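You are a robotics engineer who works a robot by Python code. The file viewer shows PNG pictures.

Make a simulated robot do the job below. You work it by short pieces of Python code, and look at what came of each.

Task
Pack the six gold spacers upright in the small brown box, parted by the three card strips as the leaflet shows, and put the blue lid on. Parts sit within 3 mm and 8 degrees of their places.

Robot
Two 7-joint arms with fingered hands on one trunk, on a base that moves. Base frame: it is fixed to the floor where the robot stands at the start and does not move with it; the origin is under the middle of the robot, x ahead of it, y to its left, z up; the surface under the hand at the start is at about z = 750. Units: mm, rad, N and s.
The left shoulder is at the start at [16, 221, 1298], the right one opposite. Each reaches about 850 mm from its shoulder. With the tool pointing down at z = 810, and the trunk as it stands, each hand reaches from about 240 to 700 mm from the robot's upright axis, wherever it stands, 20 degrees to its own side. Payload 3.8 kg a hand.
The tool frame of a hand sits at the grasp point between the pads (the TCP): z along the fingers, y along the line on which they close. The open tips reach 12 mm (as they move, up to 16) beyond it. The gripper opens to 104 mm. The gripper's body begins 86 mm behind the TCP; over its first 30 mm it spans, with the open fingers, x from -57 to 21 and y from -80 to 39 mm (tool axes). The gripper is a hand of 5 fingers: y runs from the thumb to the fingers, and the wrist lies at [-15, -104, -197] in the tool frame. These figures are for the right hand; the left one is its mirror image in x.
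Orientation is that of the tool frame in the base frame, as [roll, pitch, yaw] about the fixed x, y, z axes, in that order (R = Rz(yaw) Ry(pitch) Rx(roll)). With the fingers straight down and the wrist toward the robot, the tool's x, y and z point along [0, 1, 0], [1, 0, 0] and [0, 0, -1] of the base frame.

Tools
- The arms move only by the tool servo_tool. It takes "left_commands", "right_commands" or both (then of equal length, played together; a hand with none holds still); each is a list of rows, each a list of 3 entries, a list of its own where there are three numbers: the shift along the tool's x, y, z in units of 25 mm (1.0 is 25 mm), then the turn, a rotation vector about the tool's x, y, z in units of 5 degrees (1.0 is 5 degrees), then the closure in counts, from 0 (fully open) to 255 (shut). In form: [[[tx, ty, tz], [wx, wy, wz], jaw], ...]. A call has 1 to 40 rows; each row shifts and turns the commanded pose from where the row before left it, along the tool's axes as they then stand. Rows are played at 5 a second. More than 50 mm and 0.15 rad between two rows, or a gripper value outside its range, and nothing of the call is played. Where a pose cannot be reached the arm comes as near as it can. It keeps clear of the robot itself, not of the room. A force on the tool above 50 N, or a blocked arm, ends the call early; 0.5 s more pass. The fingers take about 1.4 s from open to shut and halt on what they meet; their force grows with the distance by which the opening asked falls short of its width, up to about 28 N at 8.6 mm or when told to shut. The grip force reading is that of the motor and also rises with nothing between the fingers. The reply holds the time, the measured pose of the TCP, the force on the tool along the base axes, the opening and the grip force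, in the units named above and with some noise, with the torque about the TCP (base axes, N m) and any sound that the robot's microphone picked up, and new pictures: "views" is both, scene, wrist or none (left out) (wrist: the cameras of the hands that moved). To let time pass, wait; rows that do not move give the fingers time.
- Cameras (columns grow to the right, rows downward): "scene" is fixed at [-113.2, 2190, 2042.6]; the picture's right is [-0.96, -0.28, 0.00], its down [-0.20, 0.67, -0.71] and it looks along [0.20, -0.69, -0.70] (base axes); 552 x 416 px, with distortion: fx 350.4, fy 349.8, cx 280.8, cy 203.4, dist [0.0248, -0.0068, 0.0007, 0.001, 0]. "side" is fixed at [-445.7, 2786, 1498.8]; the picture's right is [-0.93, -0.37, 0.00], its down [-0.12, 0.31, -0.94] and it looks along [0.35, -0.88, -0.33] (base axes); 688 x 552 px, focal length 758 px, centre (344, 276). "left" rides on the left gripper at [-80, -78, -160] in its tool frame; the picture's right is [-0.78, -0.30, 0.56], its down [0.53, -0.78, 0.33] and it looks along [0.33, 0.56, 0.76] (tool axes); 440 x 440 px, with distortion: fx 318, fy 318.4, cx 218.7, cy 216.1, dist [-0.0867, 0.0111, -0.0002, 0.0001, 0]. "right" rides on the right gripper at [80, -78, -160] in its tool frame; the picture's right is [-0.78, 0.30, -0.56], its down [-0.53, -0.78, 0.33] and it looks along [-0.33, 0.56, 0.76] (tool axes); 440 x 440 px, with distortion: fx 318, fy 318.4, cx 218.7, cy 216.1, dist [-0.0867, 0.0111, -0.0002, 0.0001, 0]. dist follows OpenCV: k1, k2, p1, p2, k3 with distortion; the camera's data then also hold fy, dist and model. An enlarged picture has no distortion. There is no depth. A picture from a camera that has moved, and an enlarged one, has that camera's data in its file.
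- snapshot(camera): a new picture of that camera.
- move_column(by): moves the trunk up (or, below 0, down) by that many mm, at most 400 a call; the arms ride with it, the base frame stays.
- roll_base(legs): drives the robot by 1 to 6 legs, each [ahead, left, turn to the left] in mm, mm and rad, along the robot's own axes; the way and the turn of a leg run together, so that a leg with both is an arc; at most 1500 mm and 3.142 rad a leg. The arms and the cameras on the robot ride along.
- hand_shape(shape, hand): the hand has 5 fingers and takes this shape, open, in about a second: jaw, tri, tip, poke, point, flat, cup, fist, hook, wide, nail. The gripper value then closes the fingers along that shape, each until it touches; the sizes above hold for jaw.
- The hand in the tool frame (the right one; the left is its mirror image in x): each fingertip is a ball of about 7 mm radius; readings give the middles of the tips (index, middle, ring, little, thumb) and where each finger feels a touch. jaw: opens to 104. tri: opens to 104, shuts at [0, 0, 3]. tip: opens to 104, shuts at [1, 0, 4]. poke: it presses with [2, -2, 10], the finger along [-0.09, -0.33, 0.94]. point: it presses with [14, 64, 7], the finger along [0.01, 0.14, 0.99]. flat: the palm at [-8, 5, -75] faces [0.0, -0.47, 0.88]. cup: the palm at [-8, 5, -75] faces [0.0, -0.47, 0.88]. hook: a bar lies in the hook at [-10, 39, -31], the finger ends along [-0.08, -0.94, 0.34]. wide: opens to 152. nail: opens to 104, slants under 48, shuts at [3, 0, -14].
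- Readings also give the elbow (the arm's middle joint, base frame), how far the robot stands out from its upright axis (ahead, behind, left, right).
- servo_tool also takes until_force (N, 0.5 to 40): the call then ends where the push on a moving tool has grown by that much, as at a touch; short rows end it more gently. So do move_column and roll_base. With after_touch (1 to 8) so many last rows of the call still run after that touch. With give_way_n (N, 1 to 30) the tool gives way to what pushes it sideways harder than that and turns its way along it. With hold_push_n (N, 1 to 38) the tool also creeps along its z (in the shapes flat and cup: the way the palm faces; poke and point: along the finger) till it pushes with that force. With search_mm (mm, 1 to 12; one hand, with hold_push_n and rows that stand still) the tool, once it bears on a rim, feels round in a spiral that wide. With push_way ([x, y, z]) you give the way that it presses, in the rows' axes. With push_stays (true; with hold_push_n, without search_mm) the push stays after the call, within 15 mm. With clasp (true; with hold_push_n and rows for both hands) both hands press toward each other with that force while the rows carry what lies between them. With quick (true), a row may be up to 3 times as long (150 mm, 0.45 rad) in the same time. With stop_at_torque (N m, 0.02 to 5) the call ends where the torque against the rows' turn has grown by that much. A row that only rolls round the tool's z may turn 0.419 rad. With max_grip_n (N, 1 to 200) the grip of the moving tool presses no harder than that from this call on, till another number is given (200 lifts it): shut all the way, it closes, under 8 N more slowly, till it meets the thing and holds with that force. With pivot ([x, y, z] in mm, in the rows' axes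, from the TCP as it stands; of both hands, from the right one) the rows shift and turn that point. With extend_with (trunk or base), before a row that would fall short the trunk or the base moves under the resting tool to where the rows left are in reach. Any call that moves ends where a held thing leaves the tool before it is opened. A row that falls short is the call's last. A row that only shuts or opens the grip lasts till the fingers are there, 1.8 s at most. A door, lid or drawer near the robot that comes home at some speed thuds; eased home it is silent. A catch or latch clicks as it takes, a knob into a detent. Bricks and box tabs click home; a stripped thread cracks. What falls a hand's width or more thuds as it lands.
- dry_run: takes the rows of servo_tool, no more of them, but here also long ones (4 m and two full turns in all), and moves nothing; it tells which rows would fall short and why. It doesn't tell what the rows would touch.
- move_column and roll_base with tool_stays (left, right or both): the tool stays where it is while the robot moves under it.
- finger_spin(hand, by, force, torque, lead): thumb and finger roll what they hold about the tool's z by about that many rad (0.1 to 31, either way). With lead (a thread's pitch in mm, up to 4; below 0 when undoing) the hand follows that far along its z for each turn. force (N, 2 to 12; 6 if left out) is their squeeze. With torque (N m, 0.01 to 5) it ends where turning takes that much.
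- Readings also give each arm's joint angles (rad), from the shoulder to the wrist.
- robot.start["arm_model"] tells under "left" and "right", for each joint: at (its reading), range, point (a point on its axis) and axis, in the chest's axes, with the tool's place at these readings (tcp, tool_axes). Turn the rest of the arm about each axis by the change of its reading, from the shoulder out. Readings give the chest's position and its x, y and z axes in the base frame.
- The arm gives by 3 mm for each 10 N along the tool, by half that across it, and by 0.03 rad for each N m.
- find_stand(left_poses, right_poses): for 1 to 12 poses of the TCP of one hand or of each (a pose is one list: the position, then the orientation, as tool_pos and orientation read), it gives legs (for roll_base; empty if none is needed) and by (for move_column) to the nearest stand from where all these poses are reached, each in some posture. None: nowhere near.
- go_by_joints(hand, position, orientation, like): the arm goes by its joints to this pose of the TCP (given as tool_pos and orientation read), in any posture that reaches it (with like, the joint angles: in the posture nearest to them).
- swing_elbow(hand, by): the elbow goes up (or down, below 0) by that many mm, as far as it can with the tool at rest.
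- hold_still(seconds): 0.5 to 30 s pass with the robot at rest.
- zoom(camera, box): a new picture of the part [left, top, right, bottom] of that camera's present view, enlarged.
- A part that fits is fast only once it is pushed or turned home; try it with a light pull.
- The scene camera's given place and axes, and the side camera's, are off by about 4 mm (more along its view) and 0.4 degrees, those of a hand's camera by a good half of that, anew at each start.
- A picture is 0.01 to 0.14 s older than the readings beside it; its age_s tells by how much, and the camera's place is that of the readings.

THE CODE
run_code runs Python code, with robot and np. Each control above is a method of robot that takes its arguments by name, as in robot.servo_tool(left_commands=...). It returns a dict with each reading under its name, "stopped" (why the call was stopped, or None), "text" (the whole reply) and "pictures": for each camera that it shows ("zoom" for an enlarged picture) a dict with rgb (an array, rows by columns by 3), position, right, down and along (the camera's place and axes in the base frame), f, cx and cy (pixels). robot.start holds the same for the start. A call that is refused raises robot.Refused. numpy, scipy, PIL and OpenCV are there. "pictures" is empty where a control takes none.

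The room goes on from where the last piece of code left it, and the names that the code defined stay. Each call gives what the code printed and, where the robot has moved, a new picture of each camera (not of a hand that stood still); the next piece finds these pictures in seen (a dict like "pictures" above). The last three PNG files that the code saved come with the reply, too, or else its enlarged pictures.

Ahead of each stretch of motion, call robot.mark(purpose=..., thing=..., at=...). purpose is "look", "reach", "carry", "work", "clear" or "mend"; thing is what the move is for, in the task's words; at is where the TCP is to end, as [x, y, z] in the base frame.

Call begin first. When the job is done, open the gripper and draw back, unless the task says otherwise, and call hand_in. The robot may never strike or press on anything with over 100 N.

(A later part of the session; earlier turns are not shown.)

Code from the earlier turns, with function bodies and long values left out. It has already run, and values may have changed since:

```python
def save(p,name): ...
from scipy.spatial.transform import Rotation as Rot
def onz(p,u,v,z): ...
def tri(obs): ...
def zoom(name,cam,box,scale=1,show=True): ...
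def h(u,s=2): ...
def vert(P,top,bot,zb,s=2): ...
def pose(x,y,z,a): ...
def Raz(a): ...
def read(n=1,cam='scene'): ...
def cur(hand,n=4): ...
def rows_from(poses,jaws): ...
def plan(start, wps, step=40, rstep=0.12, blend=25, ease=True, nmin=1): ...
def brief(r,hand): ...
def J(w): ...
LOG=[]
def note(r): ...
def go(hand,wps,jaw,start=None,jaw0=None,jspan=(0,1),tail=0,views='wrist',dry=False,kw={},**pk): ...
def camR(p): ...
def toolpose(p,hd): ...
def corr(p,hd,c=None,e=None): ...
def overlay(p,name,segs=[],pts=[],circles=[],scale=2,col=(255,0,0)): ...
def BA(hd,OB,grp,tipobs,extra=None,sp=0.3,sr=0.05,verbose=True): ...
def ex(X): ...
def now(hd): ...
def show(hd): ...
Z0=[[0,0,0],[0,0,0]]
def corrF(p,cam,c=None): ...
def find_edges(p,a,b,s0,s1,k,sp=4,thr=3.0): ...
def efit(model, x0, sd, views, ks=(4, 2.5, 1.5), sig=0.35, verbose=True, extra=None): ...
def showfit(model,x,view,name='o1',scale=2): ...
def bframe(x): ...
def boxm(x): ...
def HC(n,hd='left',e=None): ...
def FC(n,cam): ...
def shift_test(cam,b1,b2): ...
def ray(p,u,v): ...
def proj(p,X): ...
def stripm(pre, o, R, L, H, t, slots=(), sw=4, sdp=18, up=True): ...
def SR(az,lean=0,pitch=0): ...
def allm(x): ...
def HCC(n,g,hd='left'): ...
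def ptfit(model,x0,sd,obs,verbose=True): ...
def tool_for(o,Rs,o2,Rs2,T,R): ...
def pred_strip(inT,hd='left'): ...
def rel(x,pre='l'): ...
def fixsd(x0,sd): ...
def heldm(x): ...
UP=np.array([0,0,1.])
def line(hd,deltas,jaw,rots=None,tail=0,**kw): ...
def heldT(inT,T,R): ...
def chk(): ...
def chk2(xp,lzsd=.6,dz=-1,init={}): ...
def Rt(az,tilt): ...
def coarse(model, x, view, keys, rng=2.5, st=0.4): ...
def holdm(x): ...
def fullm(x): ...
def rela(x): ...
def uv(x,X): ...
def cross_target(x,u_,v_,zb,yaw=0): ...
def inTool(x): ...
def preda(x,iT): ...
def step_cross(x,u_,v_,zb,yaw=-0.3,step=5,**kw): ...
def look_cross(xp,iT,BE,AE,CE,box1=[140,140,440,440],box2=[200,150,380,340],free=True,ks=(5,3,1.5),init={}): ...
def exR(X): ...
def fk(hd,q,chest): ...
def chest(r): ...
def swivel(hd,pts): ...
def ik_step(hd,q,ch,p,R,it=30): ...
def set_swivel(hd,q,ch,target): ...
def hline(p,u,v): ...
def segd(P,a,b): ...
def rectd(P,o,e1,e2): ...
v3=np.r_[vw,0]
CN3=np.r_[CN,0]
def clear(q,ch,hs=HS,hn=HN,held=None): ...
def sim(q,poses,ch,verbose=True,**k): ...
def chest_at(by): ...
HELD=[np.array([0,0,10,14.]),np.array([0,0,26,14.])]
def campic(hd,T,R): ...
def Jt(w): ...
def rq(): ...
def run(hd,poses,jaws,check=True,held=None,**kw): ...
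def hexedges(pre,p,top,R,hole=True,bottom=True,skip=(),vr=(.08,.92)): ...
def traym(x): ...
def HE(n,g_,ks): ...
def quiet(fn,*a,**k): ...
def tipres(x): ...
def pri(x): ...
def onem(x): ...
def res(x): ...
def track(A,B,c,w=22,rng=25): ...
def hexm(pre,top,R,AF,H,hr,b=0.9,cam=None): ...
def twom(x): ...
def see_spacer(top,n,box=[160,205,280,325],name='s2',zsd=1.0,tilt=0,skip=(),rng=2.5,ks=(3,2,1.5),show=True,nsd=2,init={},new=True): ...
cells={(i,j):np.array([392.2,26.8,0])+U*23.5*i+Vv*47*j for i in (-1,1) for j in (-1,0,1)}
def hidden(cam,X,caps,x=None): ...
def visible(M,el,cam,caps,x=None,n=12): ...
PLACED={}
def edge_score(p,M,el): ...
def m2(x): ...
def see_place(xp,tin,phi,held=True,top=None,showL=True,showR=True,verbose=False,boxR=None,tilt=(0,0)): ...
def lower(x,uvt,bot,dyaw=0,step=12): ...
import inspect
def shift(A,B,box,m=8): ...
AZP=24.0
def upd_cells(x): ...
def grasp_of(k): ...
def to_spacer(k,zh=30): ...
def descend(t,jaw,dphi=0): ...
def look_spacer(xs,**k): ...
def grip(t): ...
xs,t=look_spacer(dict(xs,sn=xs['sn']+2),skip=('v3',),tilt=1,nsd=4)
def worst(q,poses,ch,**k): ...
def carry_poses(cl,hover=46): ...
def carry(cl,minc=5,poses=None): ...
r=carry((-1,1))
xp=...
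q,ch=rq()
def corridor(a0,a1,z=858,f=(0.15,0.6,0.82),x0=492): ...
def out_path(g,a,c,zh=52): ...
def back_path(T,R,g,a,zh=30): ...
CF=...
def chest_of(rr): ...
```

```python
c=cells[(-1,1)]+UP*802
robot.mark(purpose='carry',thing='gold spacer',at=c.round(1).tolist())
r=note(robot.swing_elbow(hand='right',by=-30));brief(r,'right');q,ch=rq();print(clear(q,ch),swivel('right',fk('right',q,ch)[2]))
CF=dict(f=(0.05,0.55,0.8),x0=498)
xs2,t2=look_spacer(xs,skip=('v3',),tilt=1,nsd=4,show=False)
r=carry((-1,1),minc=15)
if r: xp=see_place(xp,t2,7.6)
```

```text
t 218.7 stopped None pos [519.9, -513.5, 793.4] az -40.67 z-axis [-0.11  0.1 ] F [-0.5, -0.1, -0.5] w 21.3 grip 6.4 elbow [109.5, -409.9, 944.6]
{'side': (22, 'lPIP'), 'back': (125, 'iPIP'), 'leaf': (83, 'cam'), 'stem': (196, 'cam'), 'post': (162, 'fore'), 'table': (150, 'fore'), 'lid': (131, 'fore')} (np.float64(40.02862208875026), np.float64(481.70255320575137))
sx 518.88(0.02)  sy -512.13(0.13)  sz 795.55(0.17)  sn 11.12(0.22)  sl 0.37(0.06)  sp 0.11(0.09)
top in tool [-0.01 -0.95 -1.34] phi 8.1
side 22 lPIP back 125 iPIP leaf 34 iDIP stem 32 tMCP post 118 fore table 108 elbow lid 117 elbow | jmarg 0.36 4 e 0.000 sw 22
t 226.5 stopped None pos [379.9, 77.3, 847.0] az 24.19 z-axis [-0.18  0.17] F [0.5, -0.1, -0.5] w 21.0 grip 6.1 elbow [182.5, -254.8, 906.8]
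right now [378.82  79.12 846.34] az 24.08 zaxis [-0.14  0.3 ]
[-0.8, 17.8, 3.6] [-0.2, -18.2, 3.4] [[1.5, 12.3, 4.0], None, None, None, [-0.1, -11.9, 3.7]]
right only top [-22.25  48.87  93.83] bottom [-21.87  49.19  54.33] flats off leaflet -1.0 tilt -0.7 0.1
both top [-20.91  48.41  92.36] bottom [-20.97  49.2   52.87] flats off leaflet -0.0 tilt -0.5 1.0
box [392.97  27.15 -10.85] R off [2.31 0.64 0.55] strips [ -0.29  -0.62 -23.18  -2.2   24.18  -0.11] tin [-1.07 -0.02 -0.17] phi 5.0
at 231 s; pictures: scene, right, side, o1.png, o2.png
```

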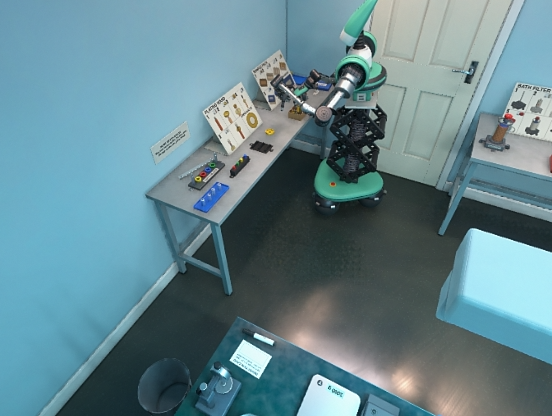

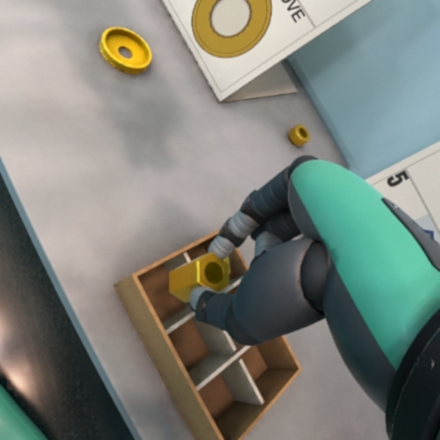

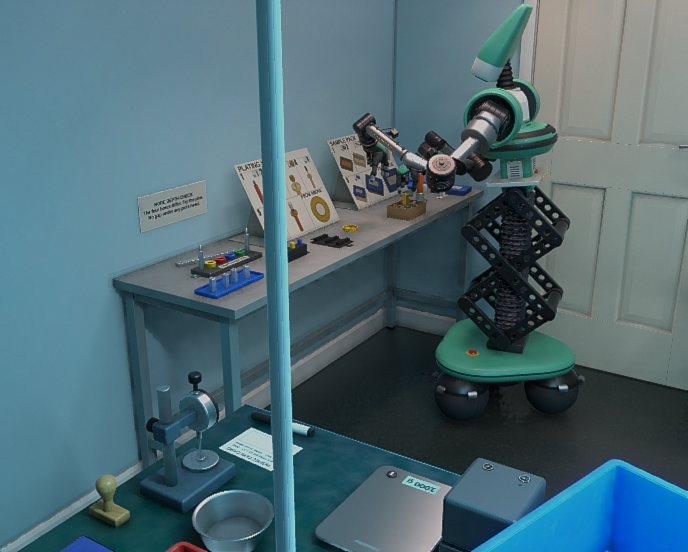

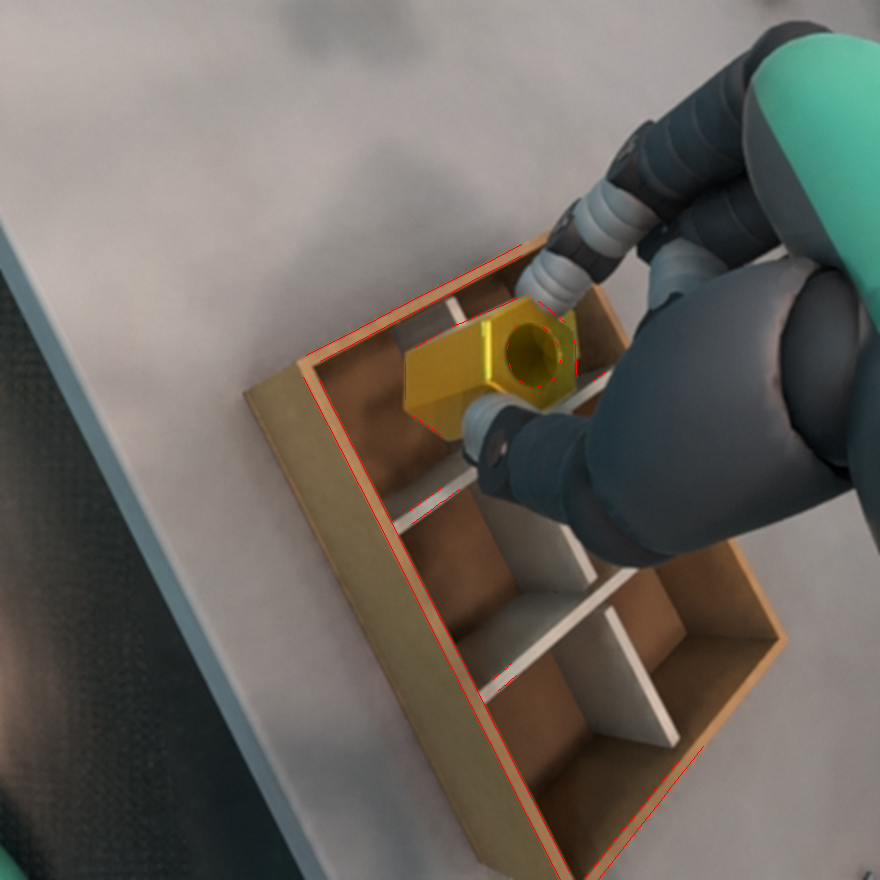

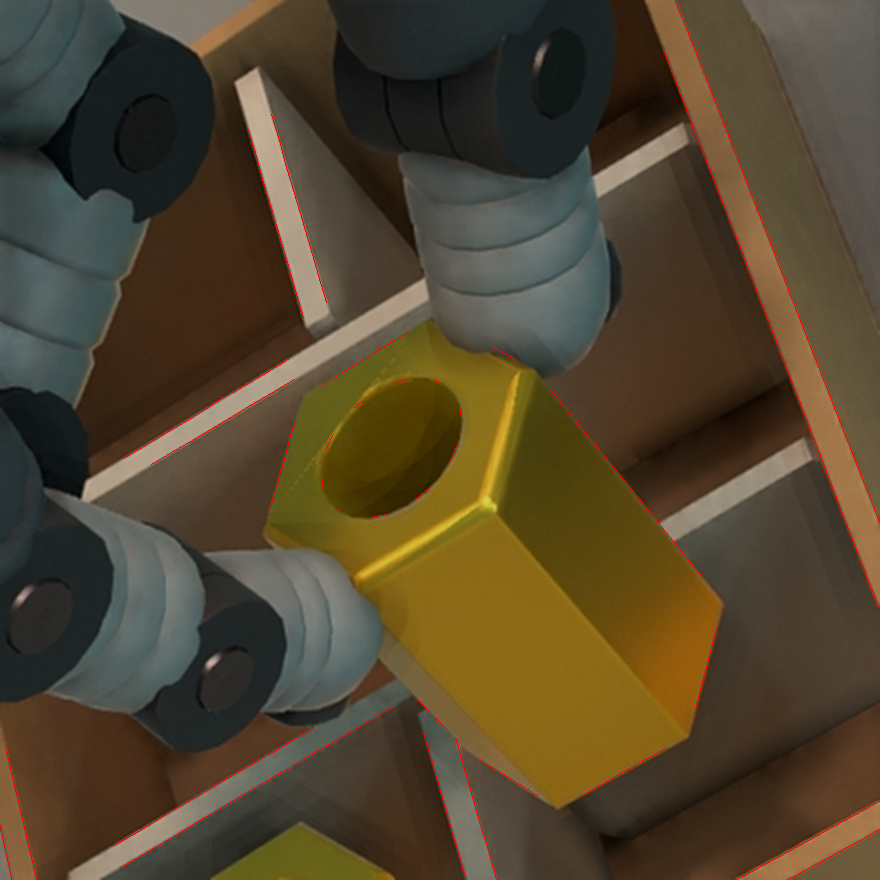

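```python
r=lower(xp,(-23.1,47.0),11.5)
xp=see_place(xp,xp['tin'],xp['phi'])
```

```text
t 235.6 stopped None pos [376.1, 74.8, 805.5] az 24.19 z-axis [-0.22  0.28] F [-0.6, -0.3, -0.5] w 21.1 grip 6.2 elbow [163.9, -266.5, 896.8]
right now [375.87  75.62 805.17] az 24.16 zaxis [-0.14  0.25]
[-0.8, 17.8, 3.6] [0.3, -17.2, 3.8] [[0.9, 13.0, 4.0], None, None, None, [-0.9, -12.4, 1.9]]
right only top [-23.99  45.85  51.02] bottom [-23.8   45.88  11.52] flats off leaflet -0.9 tilt -0.3 -0.1
both top [-24.13  45.81  51.27] bottom [-24.43  45.9   11.77] flats off leaflet -0.6 tilt 0.3 0.3
box [392.96  27.17 -10.87] R off [1.78 1.52 0.05] strips [ -0.26  -0.63 -23.18  -2.2   24.18  -0.11] tin [-0.49  0.02 -0.53] phi 5.6
at 240 s; pictures: scene, right, side, o1.png, o2.png
```

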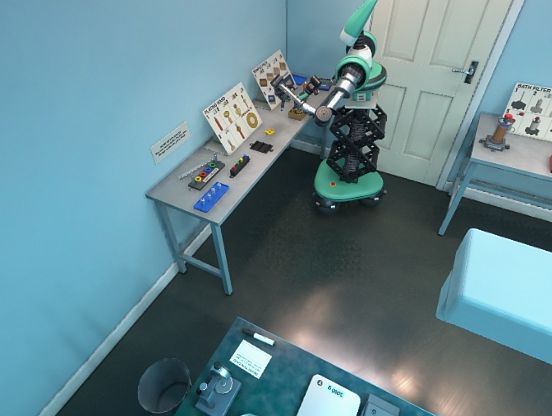

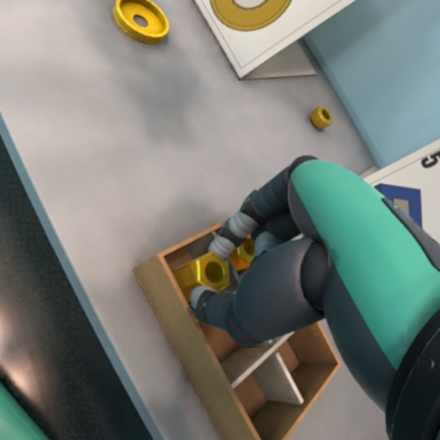

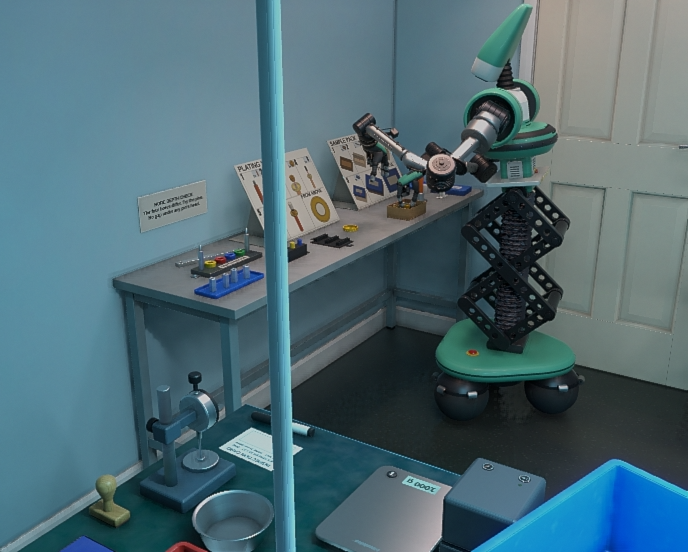

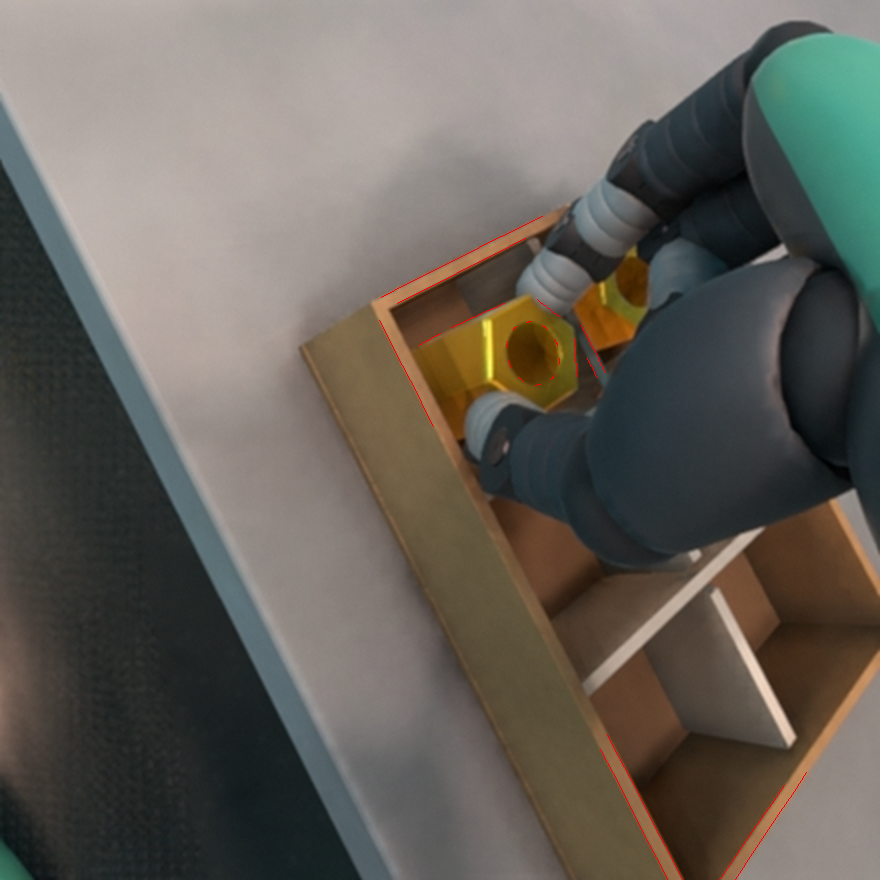

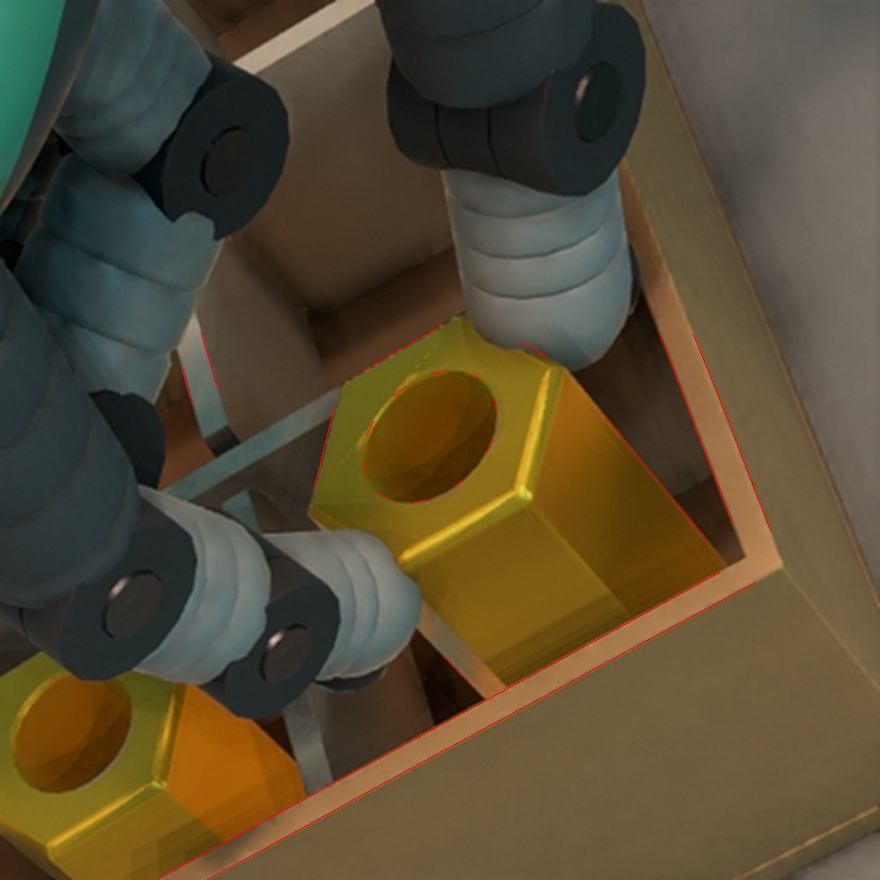

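```python
r=lower(xp,(-22.9,47.1),7.6)
xp=see_place(xp,xp['tin'],xp['phi'],showR=False)
```

```text
t 243.4 stopped None pos [377.2, 77.1, 802.3] az 24.19 z-axis [-0.22  0.28] F [-0.2, 0.0, -1.2] w 20.8 grip 6.3 elbow [165.7, -267.8, 898.6]
right now [377.97  76.47 800.98] az 24.11 zaxis [-0.16  0.19]
[0.1, 18.9, 4.7] [-1.0, -17.2, 2.8] [[0.0, 12.5, 3.8], None, None, None, [-0.4, -12.2, 2.8]]
right only top [-22.56  47.83  47.42] bottom [-23.22  47.33   7.93] flats off leaflet -0.9 tilt 1.2 -0.2
both top [-22.81  47.82  47.94] bottom [-23.97  47.36   8.46] flats off leaflet -0.9 tilt 1.8 0.2
box [392.82  27.15 -10.88] R off [1.17 2.14 0.51] strips [ -0.26  -0.63 -23.18  -2.2   24.16   0.  ] tin [-0.29  0.18 -1.14] phi 5.8
at 248 s; pictures: scene, right, side, o2.png
```

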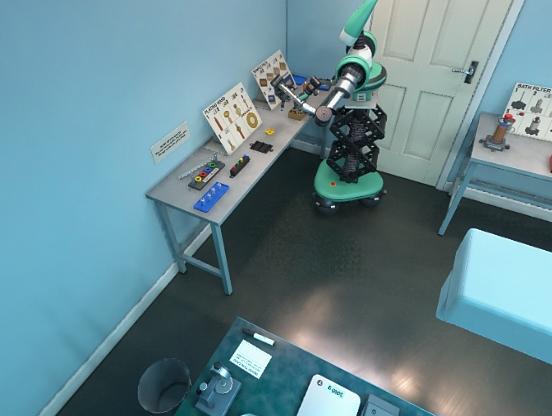

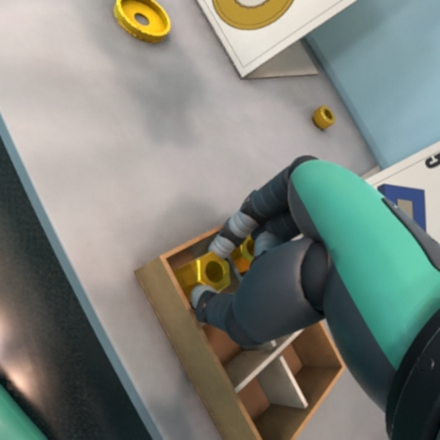

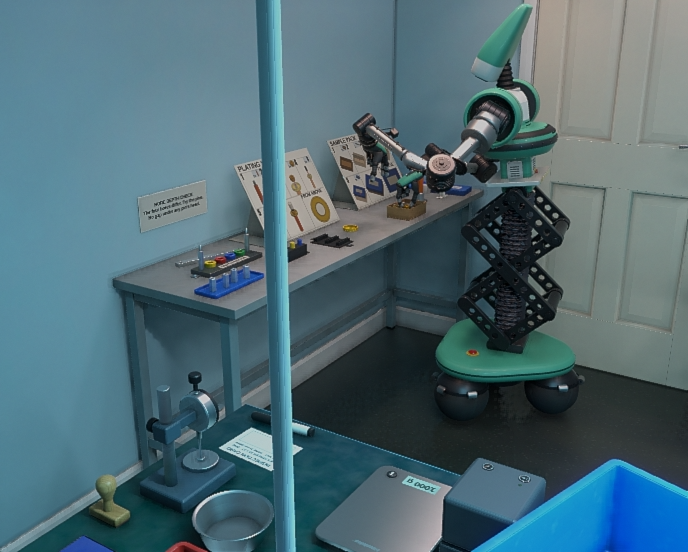

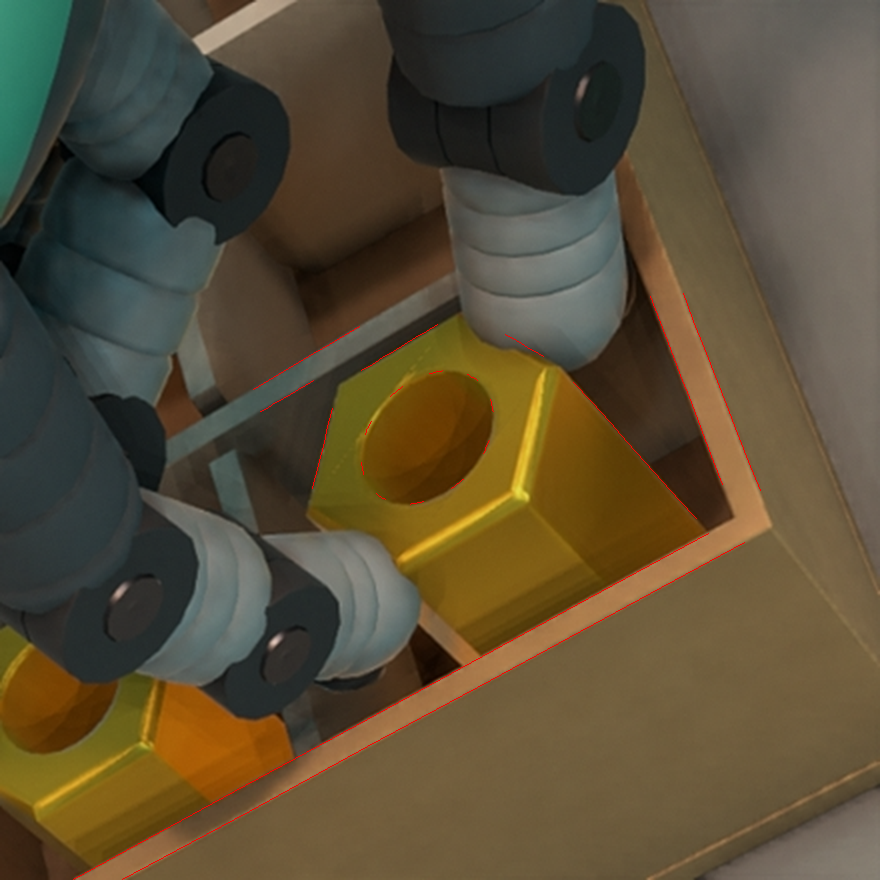

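```python
def release(xp,cell,jaw=193.0):
    T,R=now('right')
    robot.mark(purpose='clear',thing='gold spacer',at=(T+UP*14).round(1).tolist())
    r=note(robot.servo_tool(right_commands=[Z0+[jaw]],views='none'));brief(r,'right');print(r['right_fingertips'][0],r['right_fingertips'][4],r.get('right_touch'))
    c,u,v=bframe(xp);top=c+u*xp['mid'][0]+v*xp['mid'][1]+UP*(xp['zr']-41.8+39.5)
    x=see_place(xp,None,xp['sn']+2,held=False,top=top)
    PLACED[cell]=(round(float(x['mid'][0]),1),round(float(x['mid'][1]),1),round(float(x['off']),1));print(PLACED)
    return x
xp=release(xp,(-1,1))
```

```text
t 251.0 stopped None pos [377.7, 77.1, 802.0] az 24.19 z-axis [-0.22  0.28] F [0.0, 0.6, 0.7] w 23.2 grip 0.1 elbow [165.7, -267.8, 898.6]
[0.2, 18.5, 4.0] [-0.7, -17.2, 1.5] [None, None, None, None, [3.6, -25.2, 6.1]]
right only top [-21.52  50.82  39.5 ] bottom [-21.52  50.82   0.  ] flats off leaflet 2.6 tilt 0.0 0.0
both top [-21.63  50.81  39.65] bottom [-21.63  50.81   0.15] flats off leaflet 2.8 tilt 0.0 0.0
box [392.02  27.22 -10.74] R off [1.12 2.2  0.48] strips [ -0.26  -0.63 -23.18  -2.2   24.2    0.06] tin [1.82 1.59 7.04] phi 2.1
{(1, 1): (23.6, 46.7, 6.0), (-1, 1): (-21.6, 50.8, 2.8)}
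at 255 s; pictures: scene, right, side, o1.png, o2.png
```

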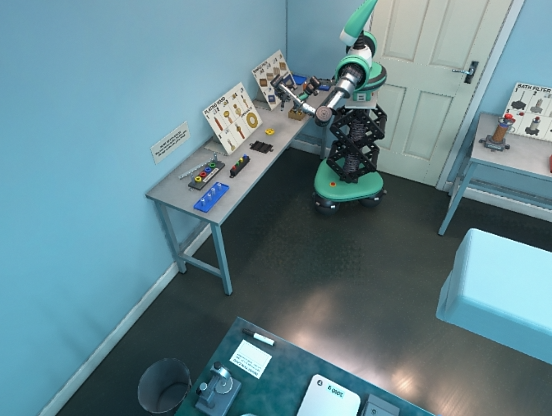

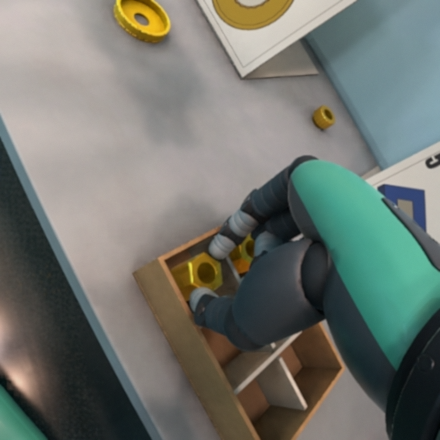

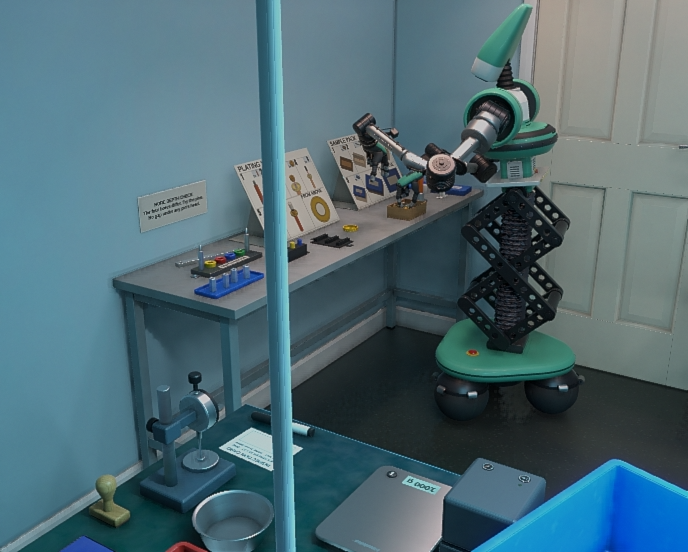

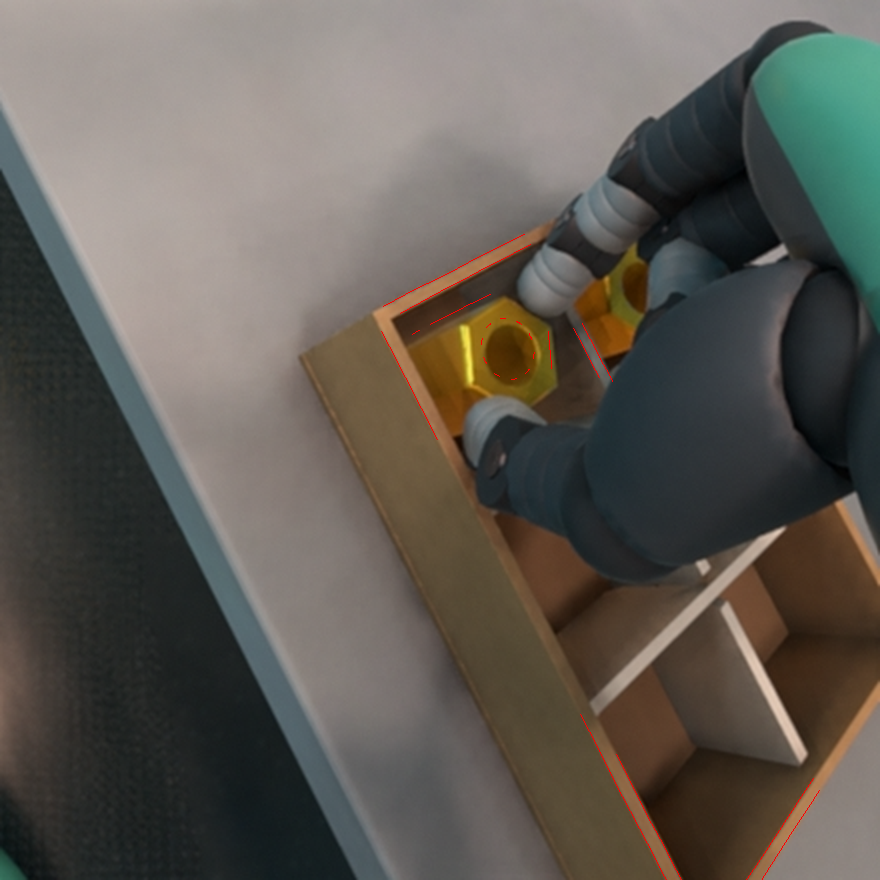

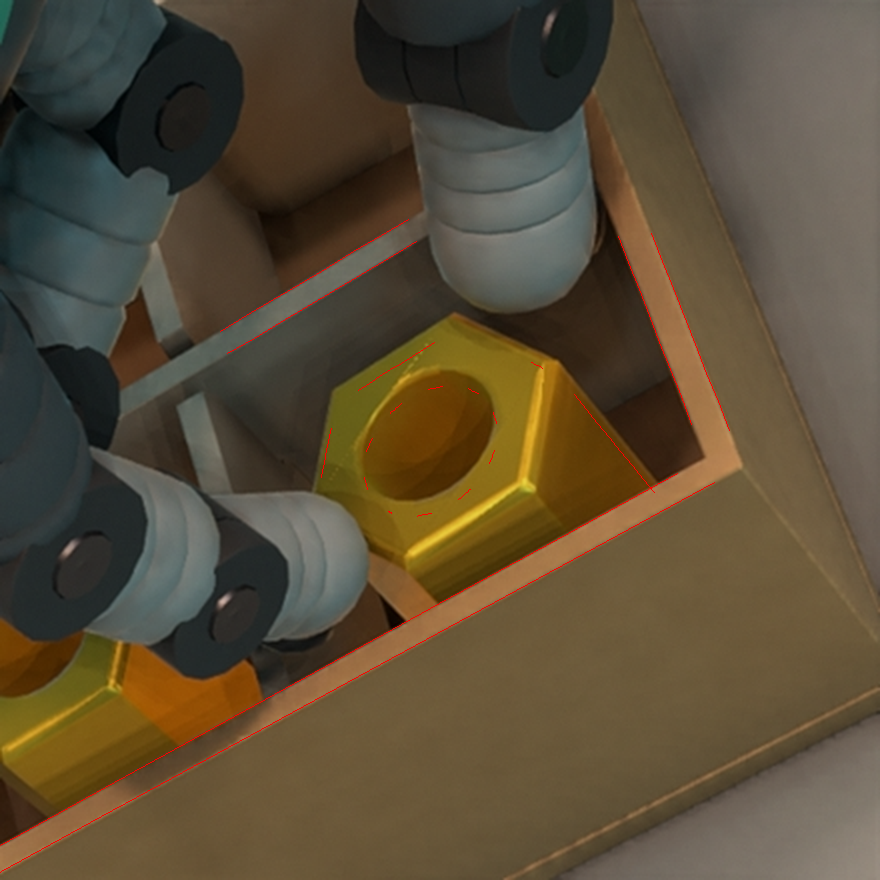

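```python
src=inspect.getsource(see_place)
src=src.replace("def see_place(xp,tin,phi,held=True,","def see_place(xp,tin,phi,held=True,rng=None,").replace("rng=2.4 if held else 4,st=.3)","rng=rng or (2.4 if held else 1.5),st=.3)")
src=src.replace("def see_place(xp,tin,phi,held=True,rng=None,top=None,","def see_place(xp,tin,phi,held=True,top=None,rng=None,")
import linecache
def define(src,name):
    fn='<def_%s_%d>'%(name,np.random.randint(1e9));linecache.cache[fn]=(len(src),None,src.splitlines(True),fn);exec(compile(src,fn,'exec'),globals())
define(src,'see_place')
def topof(x,u_,v_):
    c,u,v=bframe(x);return c+u*u_+v*v_+UP*(x['zr']-41.8+39.5)
xp=see_place(xp,None,xp['sn'],held=False,top=topof(xp,-22.3,48.6))
```

```text
right only top [-21.57  49.33  39.5 ] bottom [-21.57  49.33   0.  ] flats off leaflet 2.9 tilt 0.0 0.0
both top [-21.91  49.28  40.17] bottom [-21.91  49.28   0.67] flats off leaflet 3.8 tilt 0.0 0.0
box [391.74  27.21 -10.59] R off [ 1.79  0.45 -0.6 ] strips [ -0.26  -0.63 -23.16  -2.22  24.2    0.05] tin [0.88 0.07 6.97] phi 0.9
at 260 s; pictures: o1.png, o2.png
```

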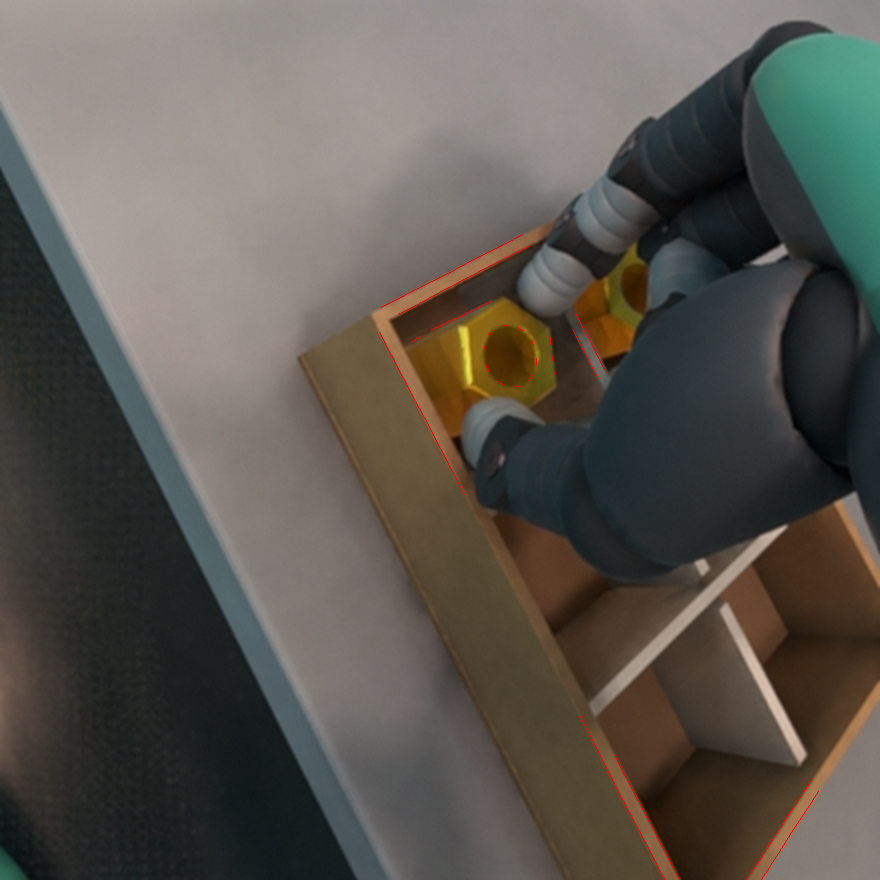

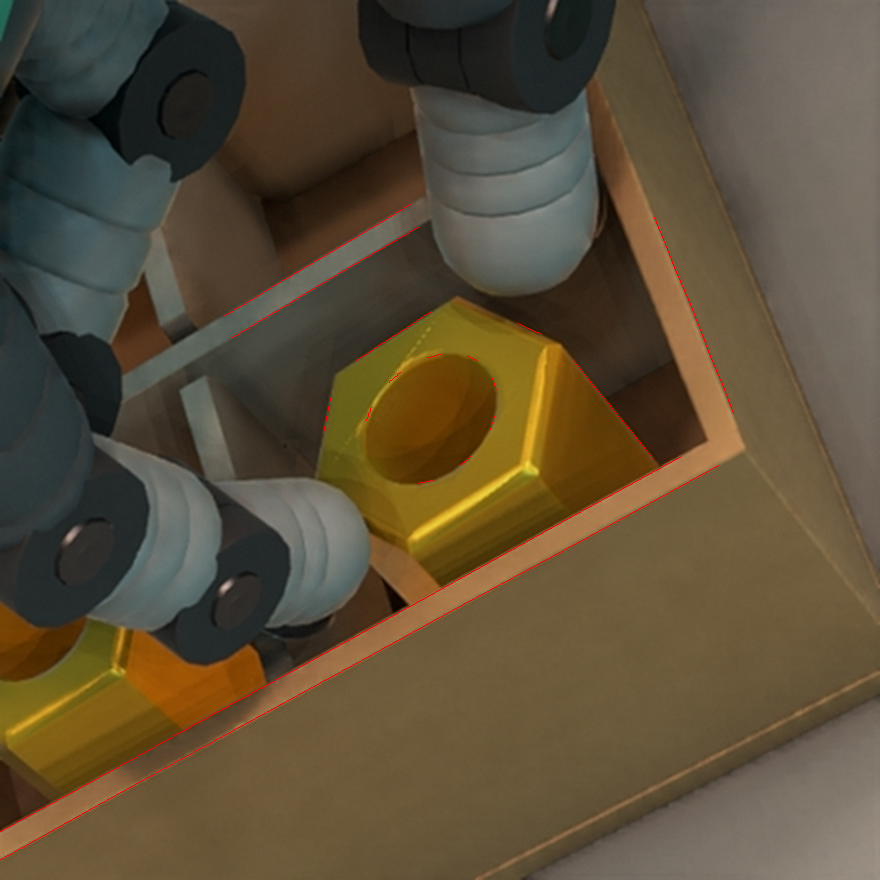

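```python
T,R=now('right')
robot.mark(purpose='mend',thing='gold spacer',at=(T-UP*3).round(1).tolist())
rows=[[[0,0,0.8/25],[0,0,-4/5],193.0],[[0,0,2.2/25],[0,0,-2/5],193.0],Z0+[193.0]]
r=note(robot.servo_tool(right_commands=rows,views='none',until_force=5));brief(r,'right');print(r['right_fingertips'][0],r['right_fingertips'][4],r.get('right_touch'))
xq=see_place(xp,None,xp['sn'],held=False,top=topof(xp,*xp['mid'][:2]))
```

```text
t 263.1 stopped None pos [379.1, 76.9, 799.1] az 30.15 z-axis [-0.05 -0.1 ] F [0.2, 0.0, 0.9] w 22.8 grip 0.1 elbow [171.2, -278.0, 899.3]
[0.2, 18.5, 4.0] [0.8, -19.4, 3.0] [[0.0, 12.4, 6.0], None, None, None, None]
right only top [-21.33  49.19  39.5 ] bottom [-21.33  49.19   0.  ] flats off leaflet 3.5 tilt 0.0 0.0
both top [-21.93  49.27  40.25] bottom [-21.93  49.27   0.75] flats off leaflet 3.1 tilt 0.0 0.0
box [391.86  27.25 -10.6 ] R off [ 1.8   2.04 -0.72] strips [ -0.16  -0.69 -23.16  -2.22  24.24   0.1 ] tin [1.72 0.01 3.75] phi 7.3
at 267 s; pictures: scene, right, side, o1.png, o2.png
```

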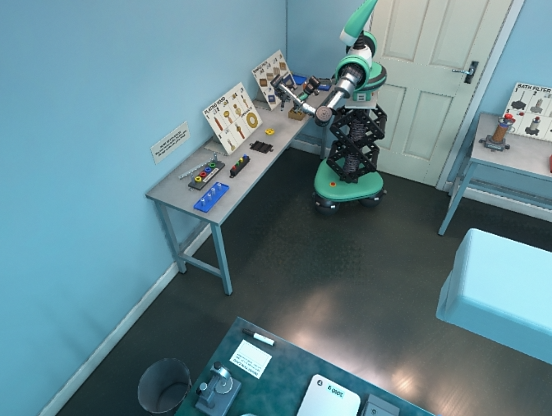

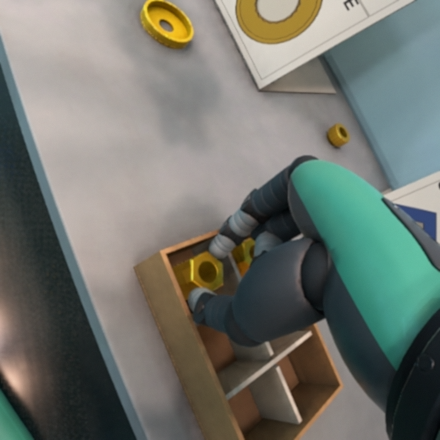

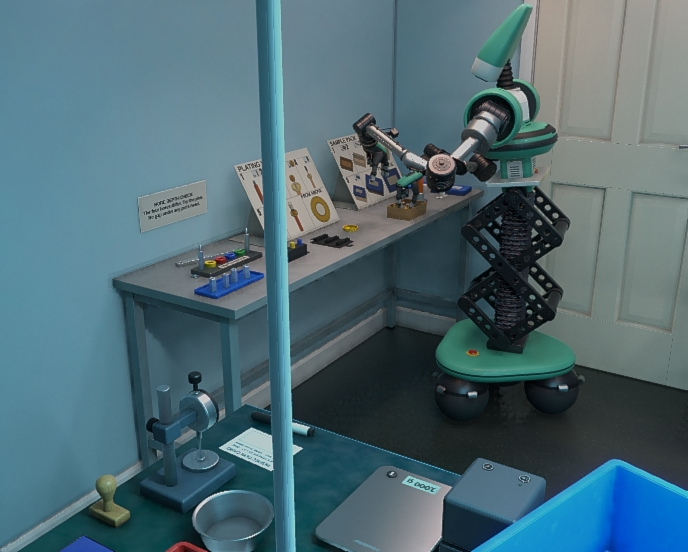

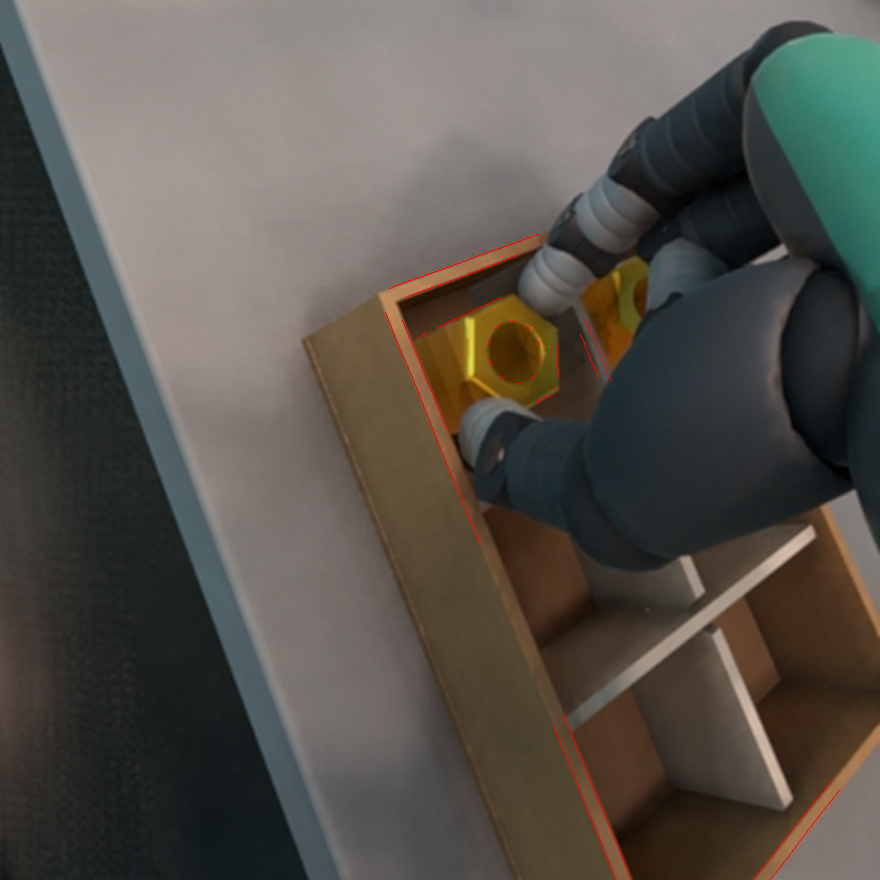

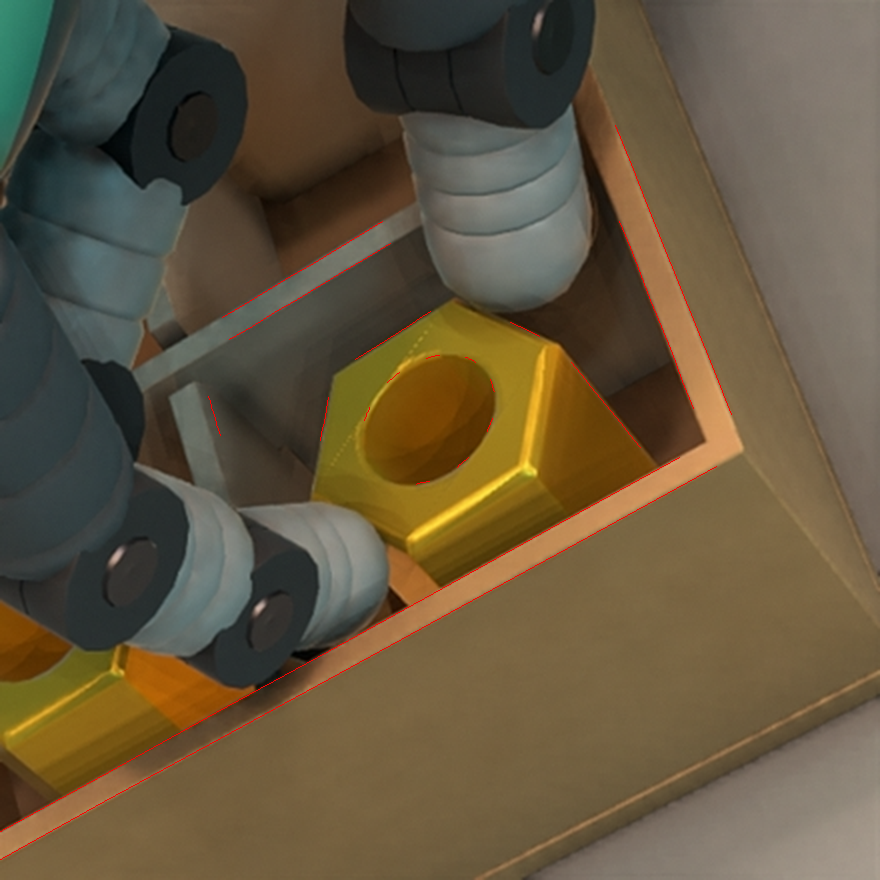

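```python
r=note(robot.servo_tool(right_commands=[[[0.7/25,0,0],[0,0,0],255.0],Z0+[255.0]],max_grip_n=6,views='none'));brief(r,'right');print(r['right_fingertips'][0],r['right_fingertips'][4],r.get('right_touch'))
xq2=see_place(xq,None,xq['sn']+1,held=False,top=topof(xq,-22.2,49.0),showR=False)
```

```text
t 269.8 stopped None pos [378.7, 78.7, 799.2] az 29.98 z-axis [-0.03 -0.02] F [0.3, -0.4, 3.1] w 20.3 grip 4.9 elbow [170.1, -275.0, 900.7]
[-0.4, 15.5, 4.9] [-0.3, -17.5, 2.3] [[1.5, 12.6, 6.3], None, None, None, [-0.1, -12.2, 6.9]]
right only top [-22.05  49.83  39.5 ] bottom [-22.05  49.83   0.  ] flats off leaflet 5.5 tilt 0.0 0.0
both top [-22.45  49.83  40.05] bottom [-22.45  49.83   0.55] flats off leaflet 5.7 tilt 0.0 0.0
box [391.85  27.29 -10.6 ] R off [ 0.85  1.78 -0.89] strips [ -0.15  -0.69 -23.16  -2.22  24.26   0.18] tin [ 1.56 -0.71  4.34] phi 4.8
at 274 s; pictures: scene, right, side, o2.png
```

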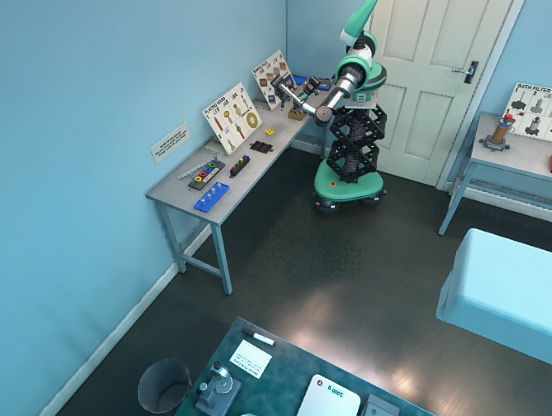

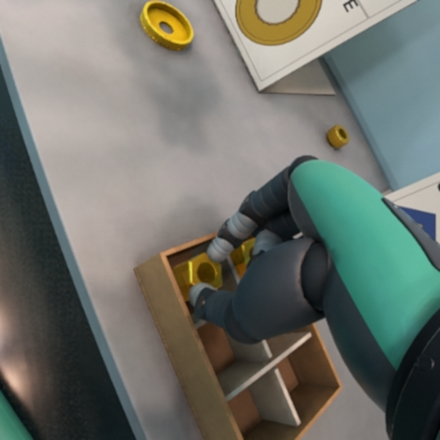

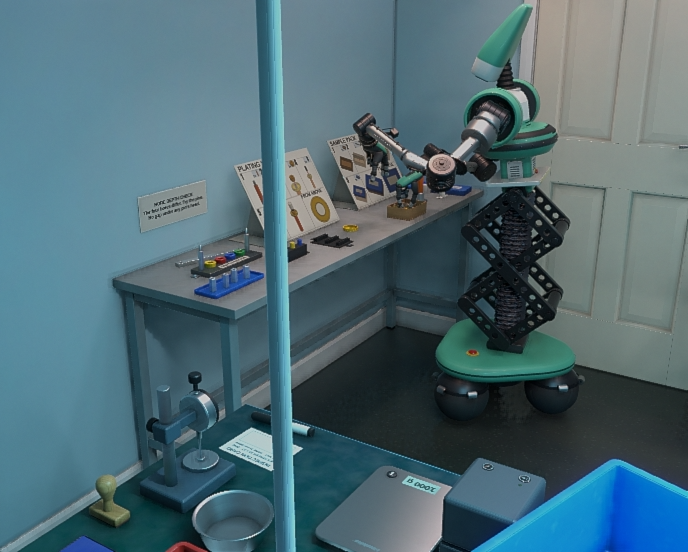

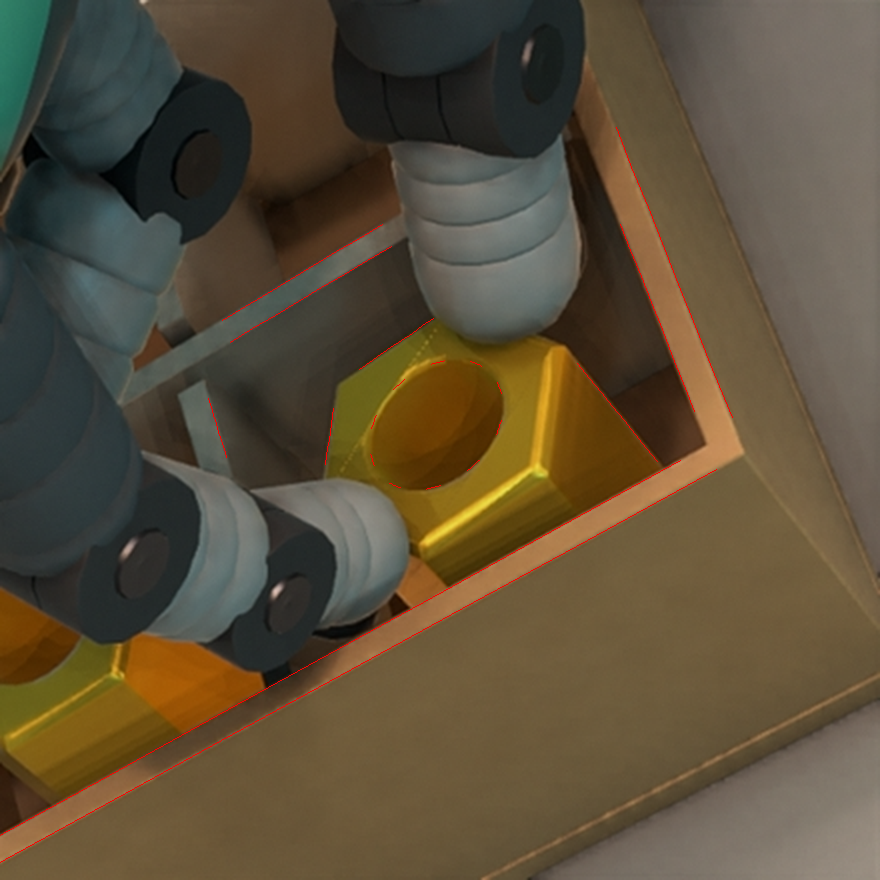

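```python
c,u,v=bframe(xq2)
d=u*(-23.3-xq2['mid'][0])+v*(47.0-xq2['mid'][1])
r=line('right',[UP*1.8,d*0.5,d*0.5],255,rots=[[0,0,0],[0,0,-2],[0,0,-2]],tail=1);print(r['right_fingertips'][0],r['right_fingertips'][4],r.get('right_touch'))
xq3=see_place(xq2,xq2['tin'],xq2['phi'])
```

```text
t 277.5 stopped None pos [377.8, 77.5, 803.1] az 26.14 z-axis [0.19 0.22] F [0.6, 2.3, 4.5] w 15.7 grip 6.1 elbow [169.3, -268.4, 902.2]
right now [376.74  77.42 803.36] az 26.09 zaxis [0.27 0.21]
[0.8, 12.2, 3.2] [0.9, -11.1, 2.3] [[-2.3, 11.8, 9.9], None, None, None, [-1.3, -10.5, 8.8]]
right only top [-24.72  49.53  43.29] bottom [-25.22  49.44   3.79] flats off leaflet 3.8 tilt 0.7 0.3
both top [-22.72  49.42  40.38] bottom [-22.83  49.26   0.88] flats off leaflet 5.1 tilt 0.3 -0.1
box [391.69  27.14 -10.58] R off [ 2.58  1.2  -0.96] strips [ -0.15  -0.69 -23.16  -2.22  24.22   0.29] tin [ 1.52 -0.27  7.31] phi 1.5
at 282 s; pictures: scene, right, side, o1.png, o2.png
```

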